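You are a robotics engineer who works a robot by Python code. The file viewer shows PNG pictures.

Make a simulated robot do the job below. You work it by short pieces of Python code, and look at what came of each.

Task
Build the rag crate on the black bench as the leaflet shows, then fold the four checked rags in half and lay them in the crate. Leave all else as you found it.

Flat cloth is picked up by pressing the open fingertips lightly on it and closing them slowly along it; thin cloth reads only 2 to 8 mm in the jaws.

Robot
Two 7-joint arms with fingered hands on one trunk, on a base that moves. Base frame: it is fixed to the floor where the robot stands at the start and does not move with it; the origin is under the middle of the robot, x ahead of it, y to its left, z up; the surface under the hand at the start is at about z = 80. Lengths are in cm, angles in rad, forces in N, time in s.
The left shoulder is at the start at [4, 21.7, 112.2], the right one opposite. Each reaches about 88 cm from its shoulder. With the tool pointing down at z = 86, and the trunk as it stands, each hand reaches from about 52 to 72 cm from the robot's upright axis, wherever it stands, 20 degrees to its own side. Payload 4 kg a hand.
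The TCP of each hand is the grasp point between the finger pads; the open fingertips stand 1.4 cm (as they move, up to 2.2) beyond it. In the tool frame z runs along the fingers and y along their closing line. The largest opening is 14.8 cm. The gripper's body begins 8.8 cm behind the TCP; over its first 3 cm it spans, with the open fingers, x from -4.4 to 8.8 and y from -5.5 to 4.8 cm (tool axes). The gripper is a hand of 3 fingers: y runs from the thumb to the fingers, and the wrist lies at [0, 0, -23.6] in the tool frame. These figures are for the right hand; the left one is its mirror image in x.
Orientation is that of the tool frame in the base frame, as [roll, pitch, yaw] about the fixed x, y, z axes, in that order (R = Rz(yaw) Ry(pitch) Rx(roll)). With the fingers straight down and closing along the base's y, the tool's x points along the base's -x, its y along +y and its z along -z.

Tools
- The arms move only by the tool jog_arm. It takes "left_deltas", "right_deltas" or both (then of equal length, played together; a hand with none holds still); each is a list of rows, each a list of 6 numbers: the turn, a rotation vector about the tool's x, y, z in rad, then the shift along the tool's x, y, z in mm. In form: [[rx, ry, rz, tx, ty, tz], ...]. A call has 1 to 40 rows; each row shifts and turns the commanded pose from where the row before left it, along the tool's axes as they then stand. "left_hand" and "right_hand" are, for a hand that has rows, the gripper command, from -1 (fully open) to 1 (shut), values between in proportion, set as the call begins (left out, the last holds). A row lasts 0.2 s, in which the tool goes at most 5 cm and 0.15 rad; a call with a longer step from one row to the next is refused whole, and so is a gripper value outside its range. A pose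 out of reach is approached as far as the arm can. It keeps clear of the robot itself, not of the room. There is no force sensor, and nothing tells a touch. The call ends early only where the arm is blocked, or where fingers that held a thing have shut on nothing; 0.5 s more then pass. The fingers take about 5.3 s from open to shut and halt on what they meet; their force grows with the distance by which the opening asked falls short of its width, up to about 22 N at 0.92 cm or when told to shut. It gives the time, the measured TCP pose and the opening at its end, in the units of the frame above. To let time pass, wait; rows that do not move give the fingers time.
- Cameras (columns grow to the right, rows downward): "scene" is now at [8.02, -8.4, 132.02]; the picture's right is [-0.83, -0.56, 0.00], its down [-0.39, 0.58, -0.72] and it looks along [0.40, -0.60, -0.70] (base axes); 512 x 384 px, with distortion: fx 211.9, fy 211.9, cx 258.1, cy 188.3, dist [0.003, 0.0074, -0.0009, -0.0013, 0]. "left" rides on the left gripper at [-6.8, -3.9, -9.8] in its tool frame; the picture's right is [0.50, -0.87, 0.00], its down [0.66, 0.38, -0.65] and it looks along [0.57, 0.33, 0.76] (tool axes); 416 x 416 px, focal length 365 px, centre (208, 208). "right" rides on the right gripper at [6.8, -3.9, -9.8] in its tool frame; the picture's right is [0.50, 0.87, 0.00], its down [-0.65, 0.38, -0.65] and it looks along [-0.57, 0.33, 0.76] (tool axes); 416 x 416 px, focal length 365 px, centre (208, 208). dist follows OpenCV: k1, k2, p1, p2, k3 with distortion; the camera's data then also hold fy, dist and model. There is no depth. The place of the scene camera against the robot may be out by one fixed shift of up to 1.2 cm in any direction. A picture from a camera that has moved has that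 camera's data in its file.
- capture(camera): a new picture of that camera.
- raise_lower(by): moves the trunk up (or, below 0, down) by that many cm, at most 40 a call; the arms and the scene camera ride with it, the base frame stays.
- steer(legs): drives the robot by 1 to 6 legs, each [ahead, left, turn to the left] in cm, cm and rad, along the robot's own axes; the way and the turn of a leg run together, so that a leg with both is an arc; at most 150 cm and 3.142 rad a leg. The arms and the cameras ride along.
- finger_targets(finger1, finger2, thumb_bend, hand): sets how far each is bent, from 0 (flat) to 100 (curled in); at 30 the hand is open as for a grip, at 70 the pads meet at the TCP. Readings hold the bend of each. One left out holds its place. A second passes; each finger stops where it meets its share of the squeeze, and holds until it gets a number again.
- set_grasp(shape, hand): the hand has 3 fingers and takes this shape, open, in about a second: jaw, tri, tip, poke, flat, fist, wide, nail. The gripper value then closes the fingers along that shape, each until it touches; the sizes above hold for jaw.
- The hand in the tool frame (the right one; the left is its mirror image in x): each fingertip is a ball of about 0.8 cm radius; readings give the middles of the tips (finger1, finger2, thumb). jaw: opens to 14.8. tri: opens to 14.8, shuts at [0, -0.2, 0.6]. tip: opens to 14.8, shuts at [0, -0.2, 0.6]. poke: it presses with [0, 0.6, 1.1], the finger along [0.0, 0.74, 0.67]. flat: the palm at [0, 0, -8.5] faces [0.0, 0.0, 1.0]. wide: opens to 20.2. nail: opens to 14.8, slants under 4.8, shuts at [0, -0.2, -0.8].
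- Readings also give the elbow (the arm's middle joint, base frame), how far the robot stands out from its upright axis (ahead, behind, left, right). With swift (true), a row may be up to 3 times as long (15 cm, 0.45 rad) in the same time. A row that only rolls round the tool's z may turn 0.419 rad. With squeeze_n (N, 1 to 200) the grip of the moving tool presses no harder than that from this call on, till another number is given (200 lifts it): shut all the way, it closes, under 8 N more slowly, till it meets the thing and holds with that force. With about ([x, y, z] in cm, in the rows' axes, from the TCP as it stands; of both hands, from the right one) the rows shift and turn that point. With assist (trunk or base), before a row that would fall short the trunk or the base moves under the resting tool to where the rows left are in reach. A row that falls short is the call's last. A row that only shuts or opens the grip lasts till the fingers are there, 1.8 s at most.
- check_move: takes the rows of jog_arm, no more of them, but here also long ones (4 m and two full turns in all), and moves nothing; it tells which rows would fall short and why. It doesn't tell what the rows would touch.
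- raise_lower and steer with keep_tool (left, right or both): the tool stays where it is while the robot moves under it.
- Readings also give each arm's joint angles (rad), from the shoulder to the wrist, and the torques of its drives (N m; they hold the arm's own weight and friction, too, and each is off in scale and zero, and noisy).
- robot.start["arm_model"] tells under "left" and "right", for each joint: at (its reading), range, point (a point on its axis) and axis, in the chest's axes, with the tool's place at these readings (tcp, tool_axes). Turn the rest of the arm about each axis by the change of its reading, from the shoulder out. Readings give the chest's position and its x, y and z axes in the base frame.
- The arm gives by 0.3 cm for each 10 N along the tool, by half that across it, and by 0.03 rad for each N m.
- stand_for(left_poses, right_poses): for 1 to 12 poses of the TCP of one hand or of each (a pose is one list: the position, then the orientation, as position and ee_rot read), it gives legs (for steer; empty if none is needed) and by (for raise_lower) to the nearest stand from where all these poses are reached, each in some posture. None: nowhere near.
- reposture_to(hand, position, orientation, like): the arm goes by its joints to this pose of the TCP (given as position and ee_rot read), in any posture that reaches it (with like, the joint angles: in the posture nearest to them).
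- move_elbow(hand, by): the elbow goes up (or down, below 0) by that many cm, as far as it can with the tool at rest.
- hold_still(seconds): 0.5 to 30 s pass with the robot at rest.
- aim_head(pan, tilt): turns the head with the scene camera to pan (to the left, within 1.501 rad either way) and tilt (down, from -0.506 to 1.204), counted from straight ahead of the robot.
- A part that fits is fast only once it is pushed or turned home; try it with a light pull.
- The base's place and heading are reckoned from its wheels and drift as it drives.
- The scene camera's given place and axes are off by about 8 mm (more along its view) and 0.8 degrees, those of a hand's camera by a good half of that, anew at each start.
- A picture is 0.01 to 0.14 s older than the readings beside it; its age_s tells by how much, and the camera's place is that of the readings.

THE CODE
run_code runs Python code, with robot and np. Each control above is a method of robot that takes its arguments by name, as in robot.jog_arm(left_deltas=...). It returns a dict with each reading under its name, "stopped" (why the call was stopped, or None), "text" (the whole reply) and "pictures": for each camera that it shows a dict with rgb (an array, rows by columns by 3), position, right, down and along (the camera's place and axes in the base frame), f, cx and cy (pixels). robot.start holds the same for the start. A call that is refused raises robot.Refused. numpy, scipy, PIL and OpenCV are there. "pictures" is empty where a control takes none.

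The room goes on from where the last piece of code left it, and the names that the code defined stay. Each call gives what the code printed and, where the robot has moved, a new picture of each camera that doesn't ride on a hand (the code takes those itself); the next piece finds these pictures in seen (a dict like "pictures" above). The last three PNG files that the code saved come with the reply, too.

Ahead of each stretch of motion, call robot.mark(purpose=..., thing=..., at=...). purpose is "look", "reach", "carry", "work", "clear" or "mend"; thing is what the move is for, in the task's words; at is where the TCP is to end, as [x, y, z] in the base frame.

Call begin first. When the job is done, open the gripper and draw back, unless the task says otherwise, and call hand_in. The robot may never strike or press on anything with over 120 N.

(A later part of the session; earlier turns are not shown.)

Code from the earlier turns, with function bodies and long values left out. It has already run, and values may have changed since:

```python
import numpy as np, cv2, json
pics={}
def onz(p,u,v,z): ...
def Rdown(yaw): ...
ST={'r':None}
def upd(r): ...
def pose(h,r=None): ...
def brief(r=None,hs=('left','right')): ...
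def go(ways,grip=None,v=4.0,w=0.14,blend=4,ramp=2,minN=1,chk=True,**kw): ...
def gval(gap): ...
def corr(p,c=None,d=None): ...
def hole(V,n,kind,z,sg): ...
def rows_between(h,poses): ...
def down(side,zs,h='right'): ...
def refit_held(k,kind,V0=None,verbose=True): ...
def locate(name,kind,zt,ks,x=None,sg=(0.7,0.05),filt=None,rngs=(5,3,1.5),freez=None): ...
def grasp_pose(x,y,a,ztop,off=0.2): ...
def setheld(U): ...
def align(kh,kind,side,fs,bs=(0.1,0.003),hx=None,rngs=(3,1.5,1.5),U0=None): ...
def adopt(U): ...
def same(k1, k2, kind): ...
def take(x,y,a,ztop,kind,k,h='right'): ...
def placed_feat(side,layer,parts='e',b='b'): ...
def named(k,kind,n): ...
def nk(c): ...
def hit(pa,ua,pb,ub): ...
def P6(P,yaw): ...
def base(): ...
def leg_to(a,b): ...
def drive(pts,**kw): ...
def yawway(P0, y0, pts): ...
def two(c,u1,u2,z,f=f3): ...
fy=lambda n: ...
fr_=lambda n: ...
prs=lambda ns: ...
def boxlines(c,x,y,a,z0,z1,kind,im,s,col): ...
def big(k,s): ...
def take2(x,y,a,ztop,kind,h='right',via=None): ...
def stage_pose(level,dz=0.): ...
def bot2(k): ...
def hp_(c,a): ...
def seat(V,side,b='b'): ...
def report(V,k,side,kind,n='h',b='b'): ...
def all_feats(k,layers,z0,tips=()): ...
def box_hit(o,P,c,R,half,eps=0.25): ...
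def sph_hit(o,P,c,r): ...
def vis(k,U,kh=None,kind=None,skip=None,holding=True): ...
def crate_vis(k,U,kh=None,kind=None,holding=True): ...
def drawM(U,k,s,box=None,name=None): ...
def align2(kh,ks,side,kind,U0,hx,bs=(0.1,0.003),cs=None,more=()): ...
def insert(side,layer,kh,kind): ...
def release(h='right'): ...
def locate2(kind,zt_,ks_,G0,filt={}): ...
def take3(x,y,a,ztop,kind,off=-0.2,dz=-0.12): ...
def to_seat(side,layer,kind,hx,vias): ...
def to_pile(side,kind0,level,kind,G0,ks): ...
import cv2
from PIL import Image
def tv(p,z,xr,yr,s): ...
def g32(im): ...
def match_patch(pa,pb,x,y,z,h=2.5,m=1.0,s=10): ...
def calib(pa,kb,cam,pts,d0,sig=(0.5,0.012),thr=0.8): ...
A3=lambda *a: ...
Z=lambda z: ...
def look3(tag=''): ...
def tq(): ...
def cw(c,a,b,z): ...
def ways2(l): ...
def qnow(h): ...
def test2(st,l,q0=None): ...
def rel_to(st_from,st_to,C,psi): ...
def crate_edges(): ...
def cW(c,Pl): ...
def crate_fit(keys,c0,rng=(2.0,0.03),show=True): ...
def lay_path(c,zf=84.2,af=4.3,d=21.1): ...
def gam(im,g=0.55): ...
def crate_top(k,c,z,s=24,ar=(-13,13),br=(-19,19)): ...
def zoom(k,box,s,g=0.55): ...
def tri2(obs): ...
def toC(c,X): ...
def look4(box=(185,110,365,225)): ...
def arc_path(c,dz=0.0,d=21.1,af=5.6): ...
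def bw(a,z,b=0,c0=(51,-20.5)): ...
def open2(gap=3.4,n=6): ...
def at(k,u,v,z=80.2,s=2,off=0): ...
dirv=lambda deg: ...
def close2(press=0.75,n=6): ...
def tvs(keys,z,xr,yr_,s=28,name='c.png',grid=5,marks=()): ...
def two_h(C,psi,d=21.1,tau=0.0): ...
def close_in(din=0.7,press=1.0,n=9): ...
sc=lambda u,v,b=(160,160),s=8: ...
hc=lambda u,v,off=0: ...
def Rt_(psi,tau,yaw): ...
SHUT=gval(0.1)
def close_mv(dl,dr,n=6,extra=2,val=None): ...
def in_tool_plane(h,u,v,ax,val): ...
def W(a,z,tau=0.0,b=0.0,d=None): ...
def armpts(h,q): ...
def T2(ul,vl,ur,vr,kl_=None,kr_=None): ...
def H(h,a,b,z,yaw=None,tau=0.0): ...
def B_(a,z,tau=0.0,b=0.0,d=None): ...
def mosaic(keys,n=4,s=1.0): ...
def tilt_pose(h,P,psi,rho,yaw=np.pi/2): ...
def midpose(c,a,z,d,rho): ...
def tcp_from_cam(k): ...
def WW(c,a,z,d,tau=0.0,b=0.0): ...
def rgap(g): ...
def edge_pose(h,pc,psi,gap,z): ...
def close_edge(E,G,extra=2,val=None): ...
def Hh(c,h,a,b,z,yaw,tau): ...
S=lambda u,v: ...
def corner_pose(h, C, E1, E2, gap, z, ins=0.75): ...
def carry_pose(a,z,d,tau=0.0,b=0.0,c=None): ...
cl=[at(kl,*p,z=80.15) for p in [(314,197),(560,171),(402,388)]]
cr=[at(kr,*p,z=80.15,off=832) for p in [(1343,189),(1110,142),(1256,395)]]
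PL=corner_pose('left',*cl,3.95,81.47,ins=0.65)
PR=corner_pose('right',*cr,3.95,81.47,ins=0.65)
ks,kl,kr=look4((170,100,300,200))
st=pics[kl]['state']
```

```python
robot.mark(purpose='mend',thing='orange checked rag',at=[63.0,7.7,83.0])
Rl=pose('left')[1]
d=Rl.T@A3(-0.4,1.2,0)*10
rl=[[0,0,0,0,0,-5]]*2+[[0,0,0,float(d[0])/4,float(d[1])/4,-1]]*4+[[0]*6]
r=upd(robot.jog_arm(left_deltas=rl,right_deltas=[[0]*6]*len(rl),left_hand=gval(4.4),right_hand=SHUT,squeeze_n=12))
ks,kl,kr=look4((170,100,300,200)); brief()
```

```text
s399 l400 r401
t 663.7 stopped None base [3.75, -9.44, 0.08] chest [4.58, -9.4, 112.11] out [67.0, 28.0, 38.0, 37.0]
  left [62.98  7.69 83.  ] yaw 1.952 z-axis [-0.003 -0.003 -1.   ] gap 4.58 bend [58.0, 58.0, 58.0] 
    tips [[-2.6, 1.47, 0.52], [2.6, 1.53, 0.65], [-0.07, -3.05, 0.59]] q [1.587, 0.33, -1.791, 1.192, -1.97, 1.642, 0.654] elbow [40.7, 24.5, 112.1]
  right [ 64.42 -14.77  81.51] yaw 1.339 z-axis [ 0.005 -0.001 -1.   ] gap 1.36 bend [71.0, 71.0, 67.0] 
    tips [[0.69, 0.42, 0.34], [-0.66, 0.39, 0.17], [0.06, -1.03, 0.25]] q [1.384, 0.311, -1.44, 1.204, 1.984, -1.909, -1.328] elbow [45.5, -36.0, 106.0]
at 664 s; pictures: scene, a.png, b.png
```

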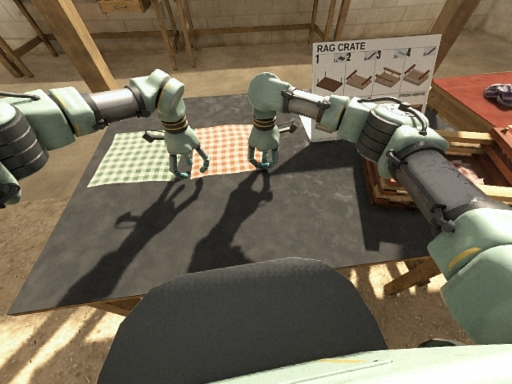

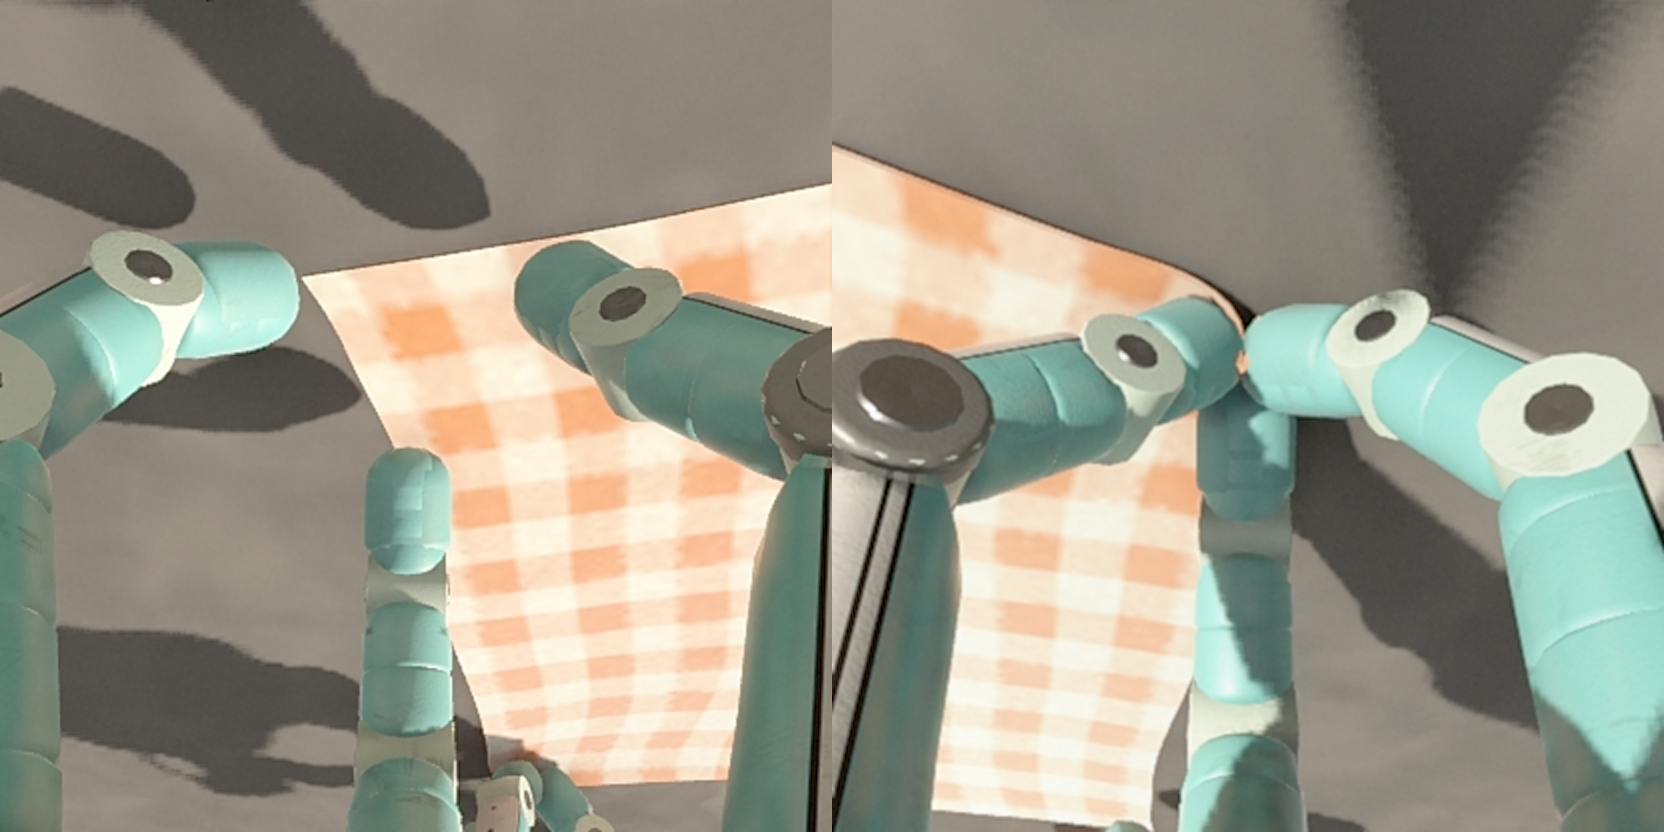

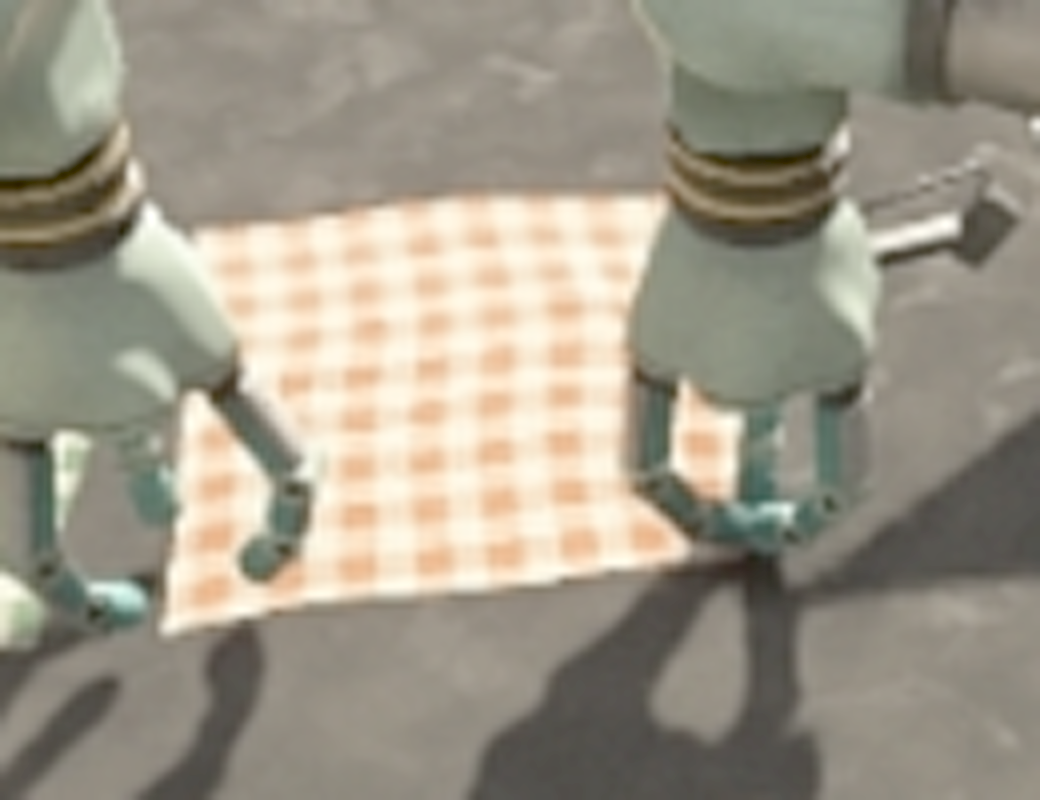

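```python
cl=[at(kl,*p,z=80.15) for p in [(301,277),(620,224),(392,445)]]; print(np.round(cl,2))
def corner2(h,C,E1,E2,gap,z,beyond=0.7):
    C,E1,E2=[np.array(x,float)[:2] for x in (C,E1,E2)]
    u=(E1-C)/np.linalg.norm(E1-C); v=(E2-C)/np.linalg.norm(E2-C); r_=rgap(gap); s=r_*np.sqrt(3)
    ang=np.arccos(u@v); bis=(u+v)/np.linalg.norm(u+v); T=C+bis*(r_-beyond); mid=T+bis*0.5*r_
    w=(u-v)/np.linalg.norm(u-v); th=mid+w*s/2-T; yaw=np.arctan2(th[1],th[0])+np.pi/2
    q=mid+w*s/2-C
    print(h,'ang',round(np.degrees(ang)),'TCP',T.round(2),'yaw',round(np.degrees(yaw)),'along',round(q@u,2),'inset',round(abs(q[0]*u[1]-q[1]*u[0]),2))
    return (A3(T[0],T[1],z),Rdown(yaw))
PL=corner2('left',*cl,4.55,81.52,beyond=0.65)
r=go({'left':[(PL[0]+A3(0,0,0.8),PL[1]),PL]},v=0.6,blend=0.5)
ks,kl,kr=look4((170,100,300,200)); brief()
```

```text
[[61.19  8.68 80.15]
 [67.36  8.97 80.15]
 [62.25  3.91 80.15]]
left ang 80 TCP [63.09  7.23] yaw 113 along 4.68 inset 0.5
s402 l403 r404
t 664.9 stopped None base [3.75, -9.44, 0.08] chest [4.56, -9.42, 112.12] out [67.0, 28.0, 38.0, 37.0]
  left [63.11  7.25 81.68] yaw 1.960 z-axis [-0.003 -0.003 -1.   ] gap 4.58 bend [58.0, 58.0, 58.0] 
    tips [[-2.6, 1.47, 0.52], [2.6, 1.53, 0.65], [-0.07, -3.05, 0.59]] q [1.56, 0.314, -1.791, 1.169, -1.977, 1.623, 0.668] elbow [40.9, 23.9, 111.2]
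  right [ 64.4  -14.78  81.52] yaw 1.339 z-axis [ 0.005 -0.001 -1.   ] gap 1.36 bend [71.0, 71.0, 67.0] 
    tips [[0.69, 0.42, 0.34], [-0.66, 0.39, 0.17], [0.06, -1.03, 0.25]] q [1.384, 0.311, -1.44, 1.204, 1.984, -1.909, -1.328] elbow [45.5, -36.0, 106.0]
at 665 s; pictures: scene, a.png, b.png
```

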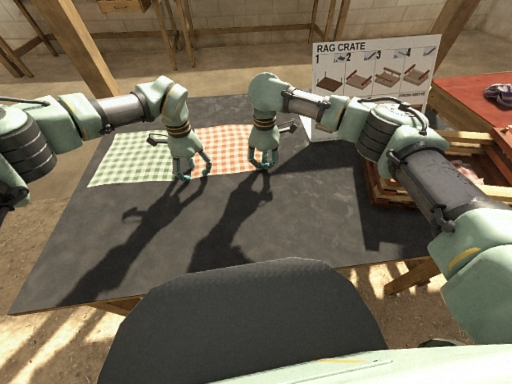

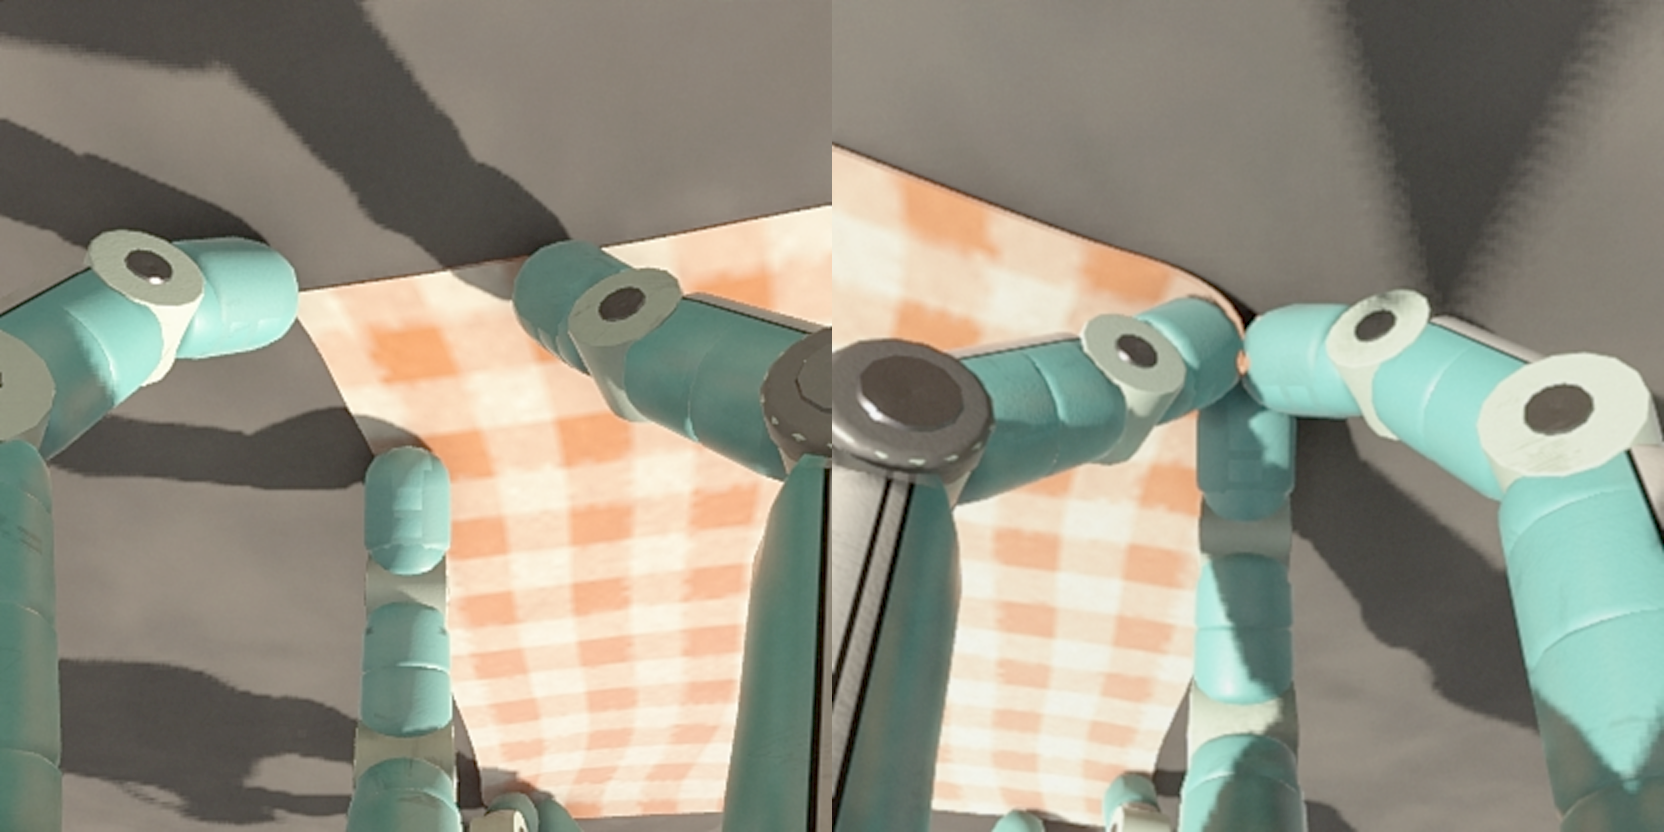

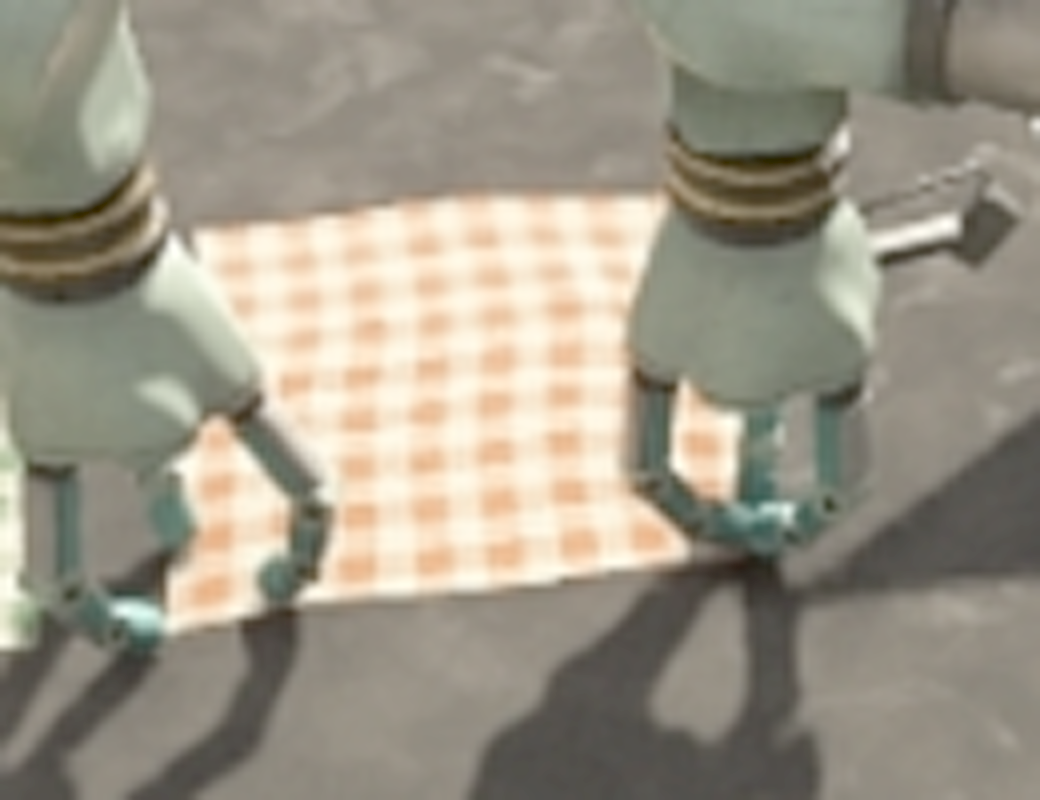

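```python
dr=pose('right')[1].T@A3(-0.3,2.3,1.6)*10
rr=[[0,0,0,*map(float,dr/6)]]*6+[[0]*6]*4
rl=[[0]*6]*2+[[0,0,0,0,0,0.25]]*4+[[0]*6]*4
r=upd(robot.jog_arm(left_deltas=rl,right_deltas=rr,left_hand=SHUT,squeeze_n=12))
ks,kl,kr=look4((170,100,300,200)); brief()
```

```text
s405 l406 r407
t 667.5 stopped None base [3.75, -9.44, 0.08] chest [4.57, -9.4, 112.11] out [66.0, 28.0, 38.0, 36.0]
  left [63.06  7.22 81.47] yaw 1.969 z-axis [ 0.001 -0.002 -1.   ] gap 1.75 bend [73.0, 70.0, 65.0] 
    tips [[-0.42, -0.03, 0.23], [1.02, 0.18, 0.32], [-0.03, -1.19, 0.19]] q [1.557, 0.316, -1.789, 1.176, -1.983, 1.618, 0.686] elbow [40.9, 24.0, 111.0]
  right [ 64.05 -12.49  83.09] yaw 1.339 z-axis [ 0.005 -0.001 -1.   ] gap 1.36 bend [71.0, 71.0, 67.0] 
    tips [[0.69, 0.42, 0.34], [-0.66, 0.39, 0.17], [0.06, -1.03, 0.25]] q [1.415, 0.265, -1.449, 1.192, 2.019, -1.934, -1.281] elbow [45.9, -34.3, 107.0]
at 667 s; pictures: scene, a.png, b.png
```

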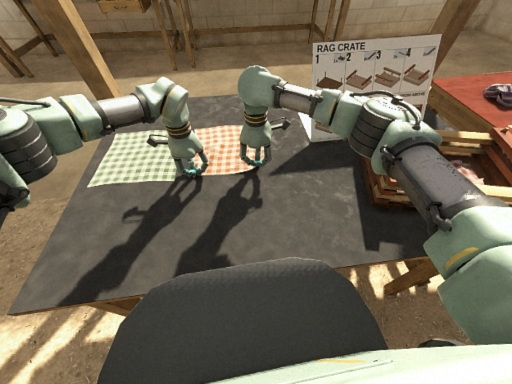

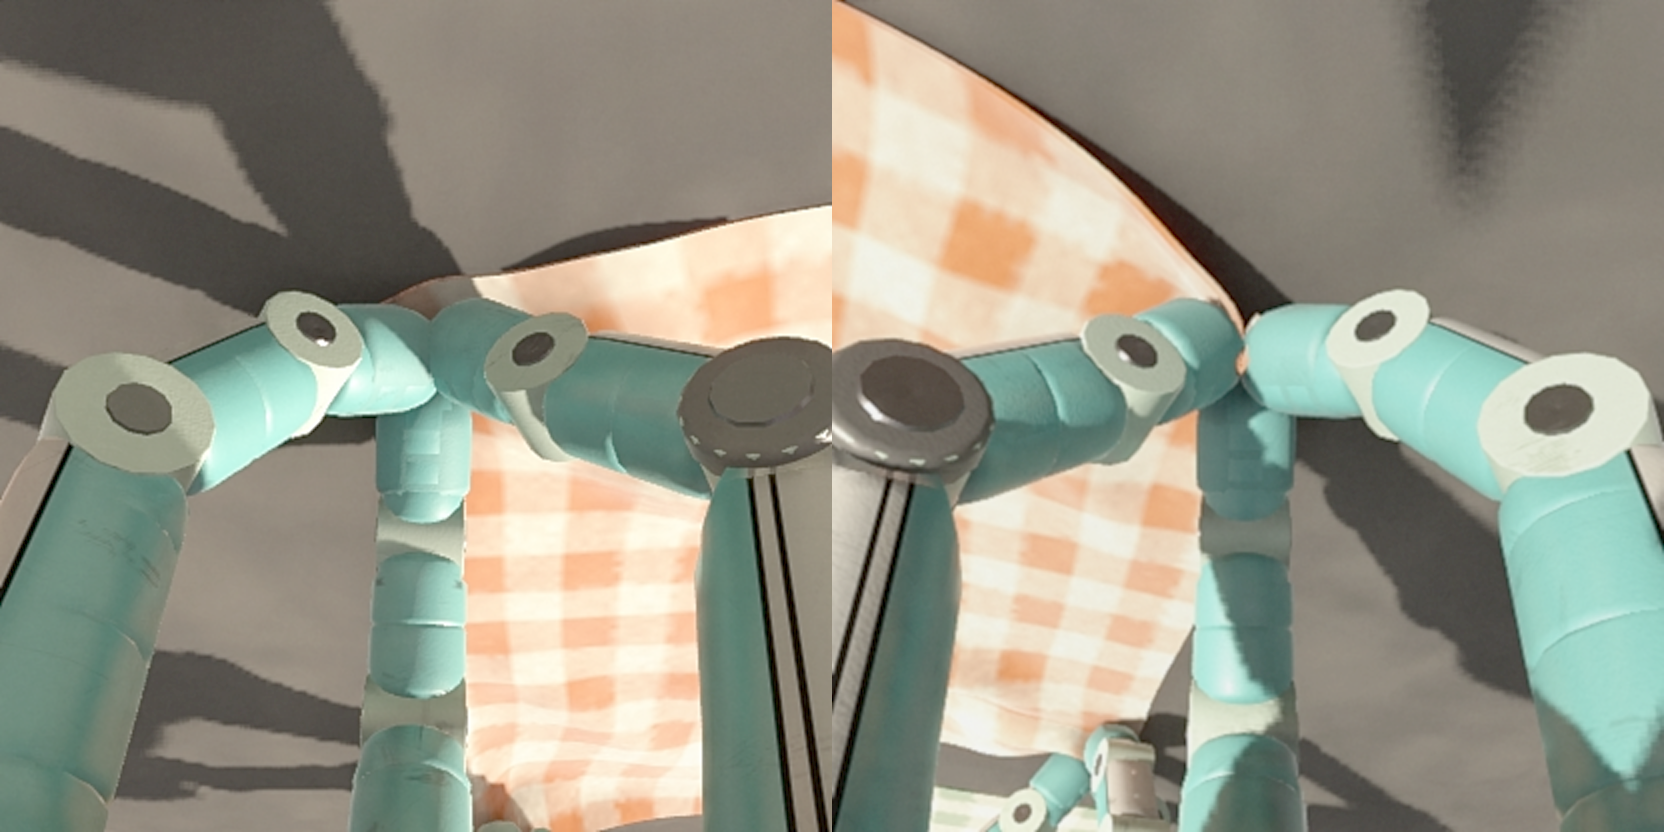

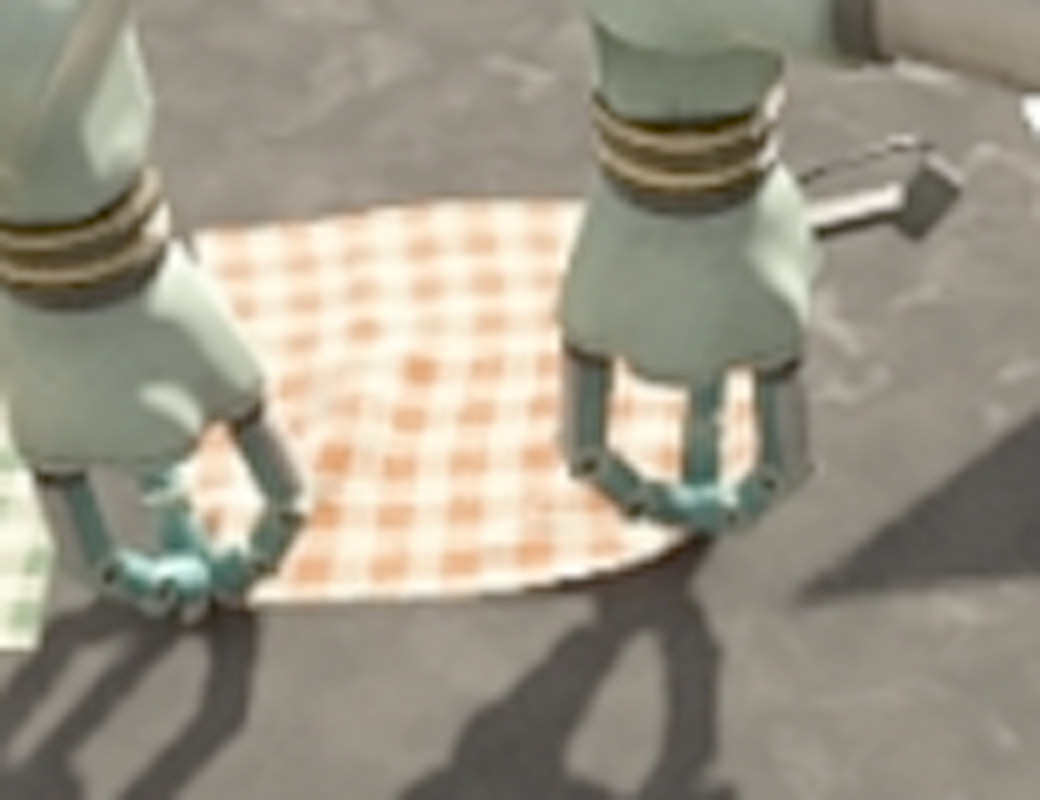

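```python
Image.fromarray(np.hstack([zoom(kl,(150,120,290,240),7,0.6),zoom(kr,(80,340,185,416),11,0.6)[:840] if False else cv2.resize(zoom(kr,(80,336,180,416),10,0.6),(1050,840))])).save('a.png')
Image.fromarray(zoom(ks,(172,150,232,190),22,0.6)).save('b.png')
```

```text
at 667 s; pictures: b.png
```

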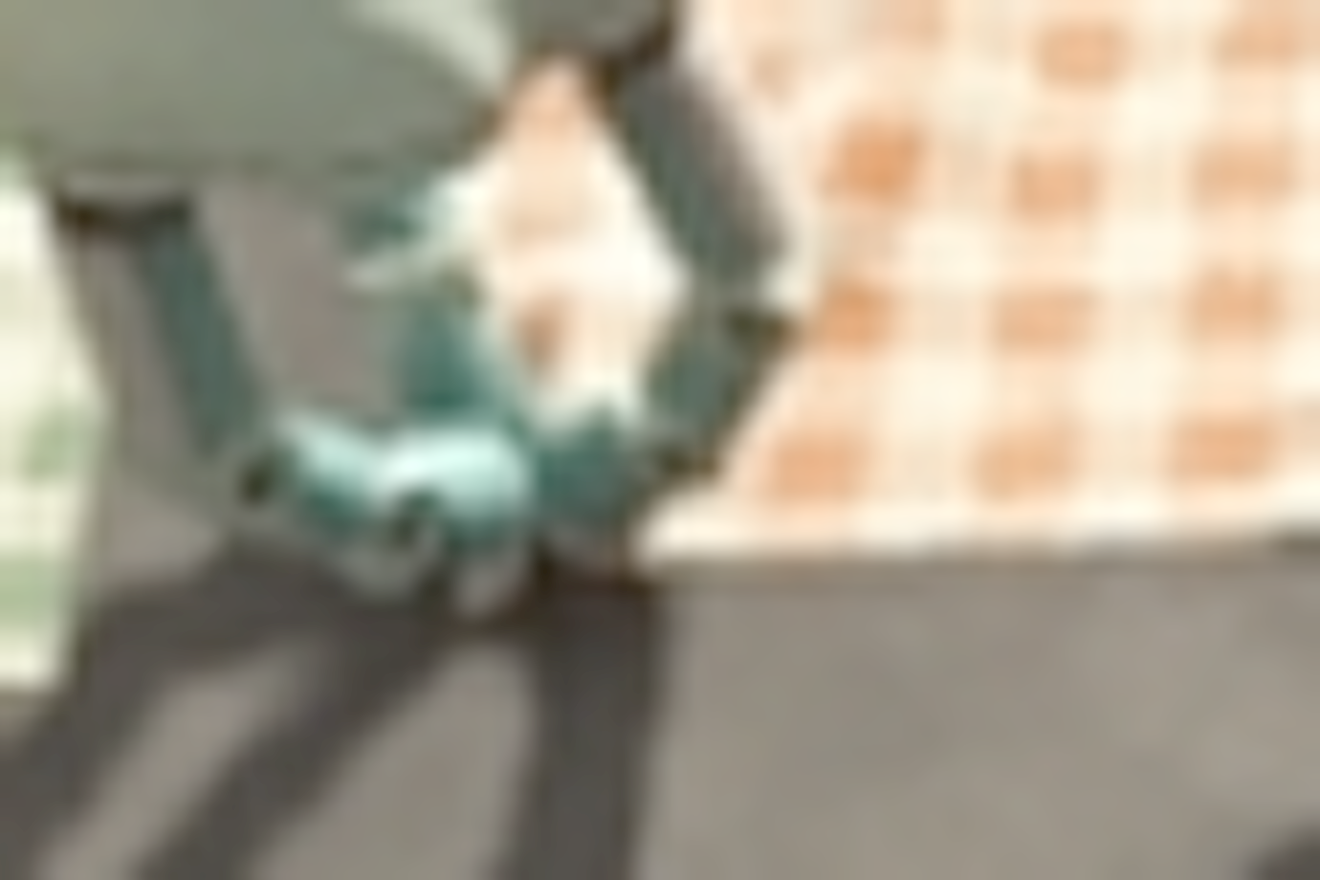

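```python
robot.mark(purpose='work',thing='orange checked rag',at=[62.0,7.0,84.5])
RL=Rdown(1.965); RR=Rdown(1.339)
r=go({'left':[(A3(62.6,7.0,84.3),RL)],'right':[(A3(63.6,-13.0,84.5),RR)]},v=0.8)
ks,kl,kr=look4((170,100,300,200)); brief()
```

```text
s408 l409 r410
t 669.1 stopped None base [3.75, -9.44, 0.08] chest [4.59, -9.4, 112.11] out [66.0, 28.0, 38.0, 36.0]
  left [62.65  6.99 84.34] yaw 1.962 z-axis [ 0.002  0.005 -1.   ] gap 1.15 bend [72.0, 70.0, 65.0] 
    tips [[-0.43, -0.07, 0.39], [1.04, 0.16, 0.37], [0.01, -1.23, 0.38]] q [1.611, 0.325, -1.791, 1.222, -1.972, 1.663, 0.688] elbow [40.8, 24.3, 113.0]
  right [ 63.58 -12.98  84.47] yaw 1.339 z-axis [ 0.005 -0.001 -1.   ] gap 1.36 bend [71.0, 71.0, 67.0] 
    tips [[0.69, 0.42, 0.34], [-0.66, 0.39, 0.17], [0.06, -1.03, 0.25]] q [1.442, 0.29, -1.454, 1.239, 2.056, -1.955, -1.246] elbow [45.9, -35.2, 107.9]
at 669 s; pictures: scene, a.png, b.png
```

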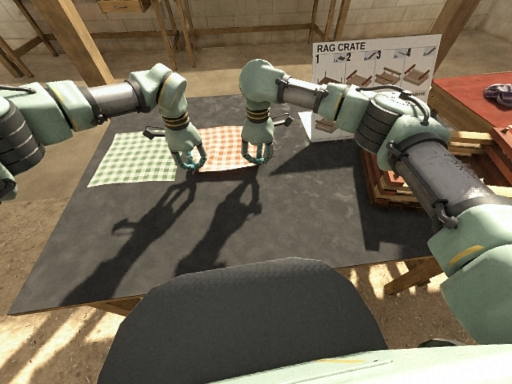

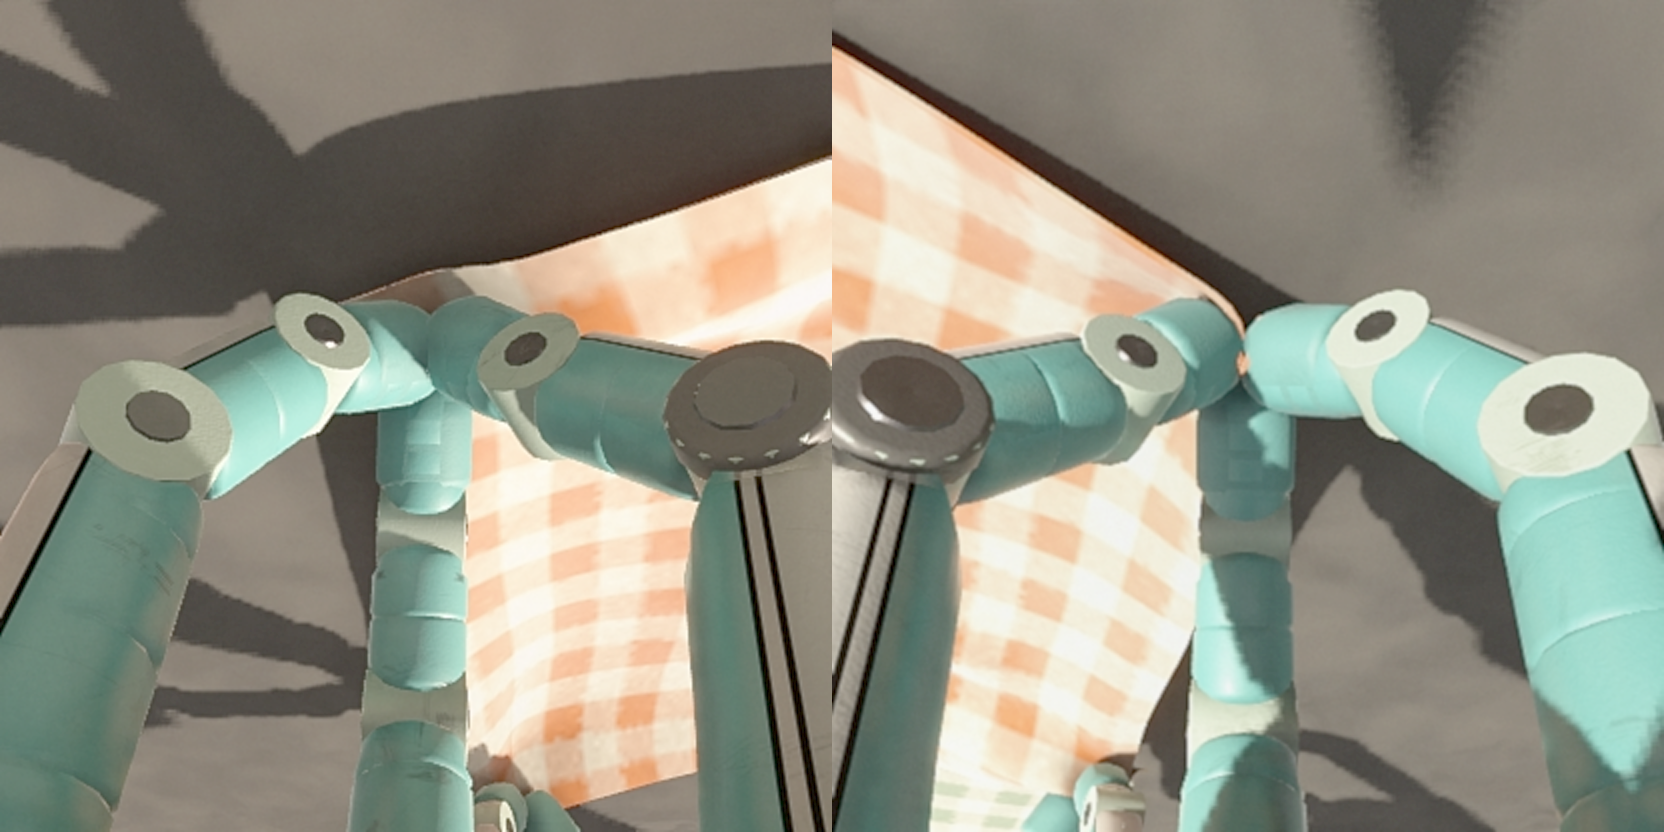

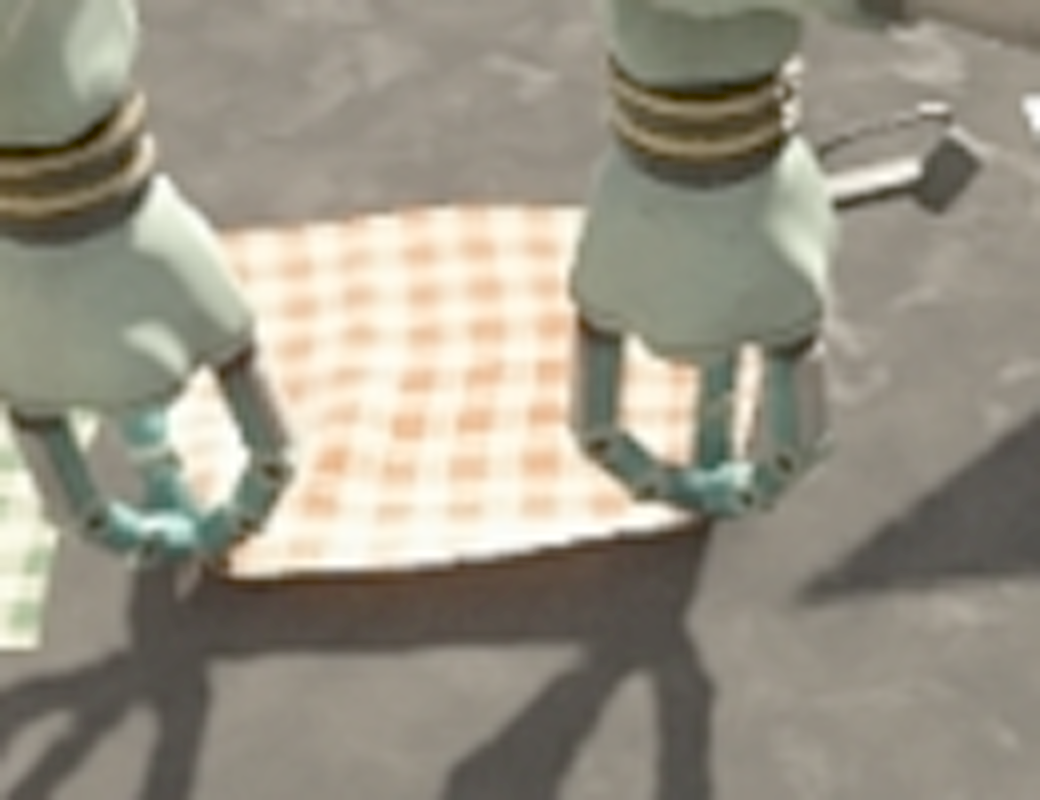

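```python
ps=0.07
def two_at(x,z,d=21.2,y0=-4.9,x0=63.2,ps=0.07,RL=RL,RR=RR):
    C=A3(x,y0+ps*(x-x0),z); e=A3(-np.sin(ps),np.cos(ps),0)*d/2
    return (C+e,RL),(C-e,RR)
def wy(l):
    return {'left':[w[0] for w in l],'right':[w[1] for w in l]}
robot.mark(purpose='work',thing='orange checked rag',at=[65.0,5.8,82.6])
r=go(wy([two_at(58.5,90.0),two_at(51.5,92.8)]),v=2.0,blend=3)
ks,kl,kr=look4((170,110,310,215)); brief()
```

```text
s411 l412 r413
t 671.4 stopped None base [3.75, -9.44, 0.08] chest [4.5, -9.43, 112.11] out [54.0, 28.0, 43.0, 43.0]
  left [50.78  4.9  92.84] yaw 1.962 z-axis [-0.005 -0.004 -1.   ] gap 1.15 bend [72.0, 70.0, 65.0] 
    tips [[-0.43, -0.07, 0.39], [1.04, 0.16, 0.37], [0.01, -1.23, 0.38]] q [1.773, 0.49, -1.712, 1.805, -1.963, 1.791, 1.04] elbow [37.7, 29.8, 118.6]
  right [ 52.3  -16.3   92.93] yaw 1.339 z-axis [-0.006 -0.001 -1.   ] gap 1.33 bend [71.0, 71.0, 67.0] 
    tips [[0.55, 0.42, 0.27], [-0.66, 0.39, 0.17], [0.06, -1.03, 0.25]] q [1.656, 0.513, -1.539, 1.822, 2.316, -1.986, -0.857] elbow [44.2, -43.1, 115.1]
at 672 s; pictures: scene, a.png, b.png
```

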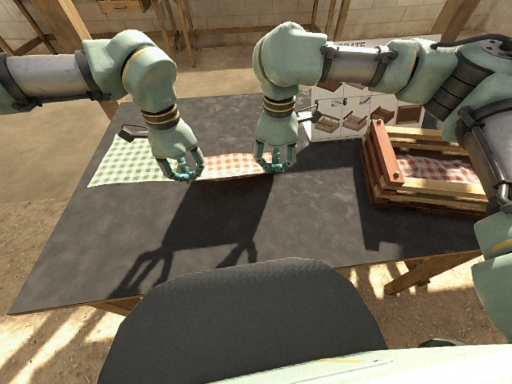

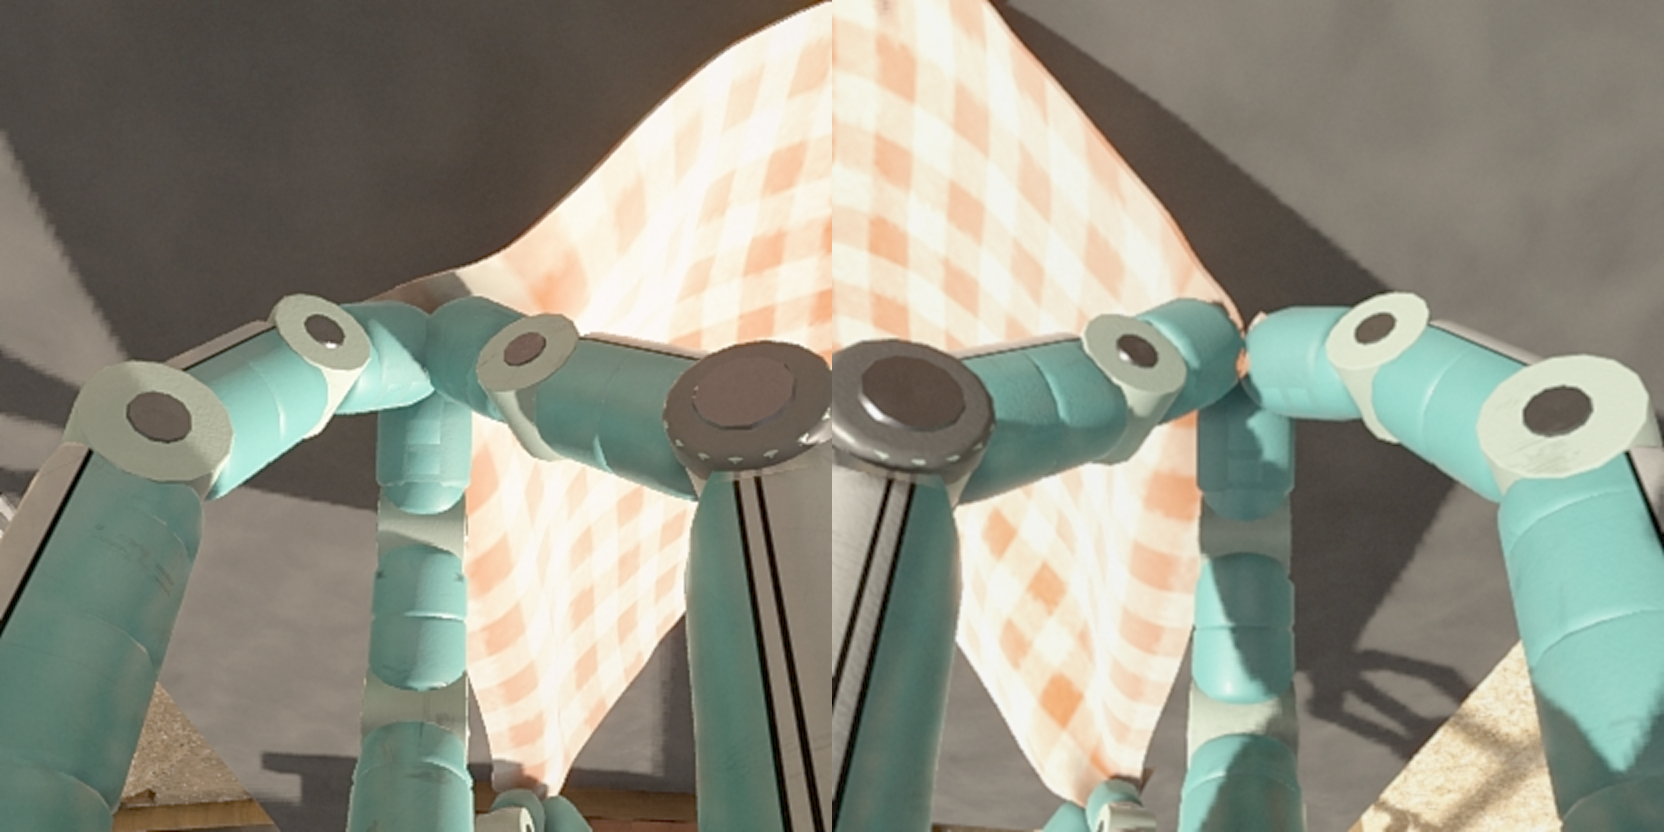

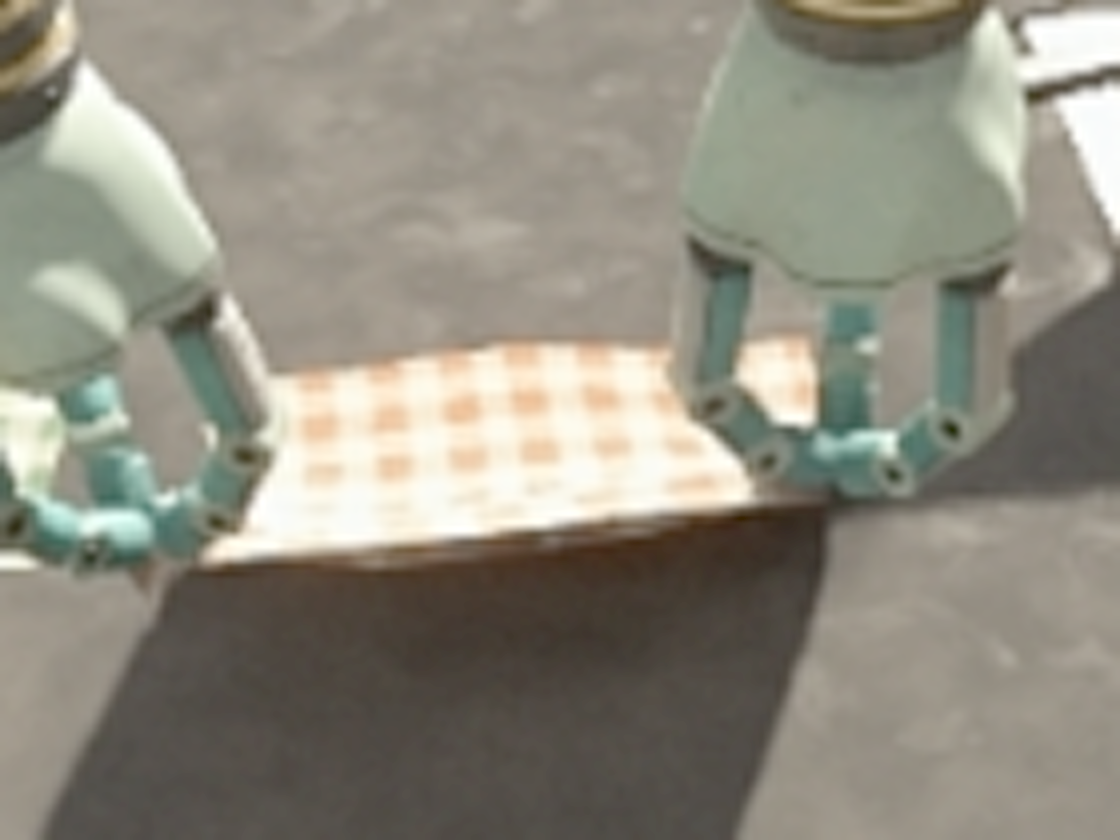

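```python
b0=(170,110)
for u,v in [(812,338),(670,350),(540,342),(400,360),(280,378),(208,435)]:
    print(onz(corr(pics[ks]),*sc(u,v,b0),80.2).round(1))
print(at(kl,745,42,80.5),at(kl,830,2,80.2),at(kr,990,3,80.3,off=832))
```

```text
[ 71.2 -18.   80.2]
[ 70.9 -11.9  80.2]
[71.8 -6.3 80.2]
[71.2 -0.3 80.2]
[70.4  4.8 80.2]
[67.2  7.5 80.2]
[60.511  6.187 80.5  ] [62.751  6.838 80.2  ] [ 59.836 -17.469  80.3  ]
at 672 s; pictures: none, as the robot has not moved
```

```python
f=lambda x,z: two_at(x,z,d=21.2,y0=-5.8,x0=x,ps=0.06)
r=go(wy([f(58.0,92.2),f(63.5,89.0),f(66.6,85.3)]),v=2.0,blend=3)
ks,kl,kr=look4((170,110,310,215)); brief(); tvs([ks,kl,kr],80.3,(54,76),(-22,12),s=18)
```

```text
s414 l415 r416
t 674.7 stopped None base [3.75, -9.44, 0.08] chest [4.62, -9.44, 112.11] out [69.0, 28.0, 34.0, 37.0]
  left [66.01  4.84 85.32] yaw 1.969 z-axis [ 0.003  0.001 -1.   ] gap 1.15 bend [72.0, 70.0, 65.0] 
    tips [[-0.43, -0.07, 0.39], [1.04, 0.16, 0.37], [0.01, -1.23, 0.38]] q [1.616, 0.194, -1.798, 0.976, -1.93, 1.691, 0.562] elbow [42.0, 19.7, 113.2]
  right [ 67.25 -16.34  85.23] yaw 1.339 z-axis [-0.002  0.    -1.   ] gap 1.33 bend [71.0, 71.0, 67.0] 
    tips [[0.55, 0.42, 0.27], [-0.66, 0.39, 0.17], [0.06, -1.03, 0.25]] q [1.452, 0.288, -1.419, 1.061, 2.058, -1.974, -1.417] elbow [46.0, -35.2, 108.4]
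at 675 s; pictures: scene, a.png, b.png, c.png
```

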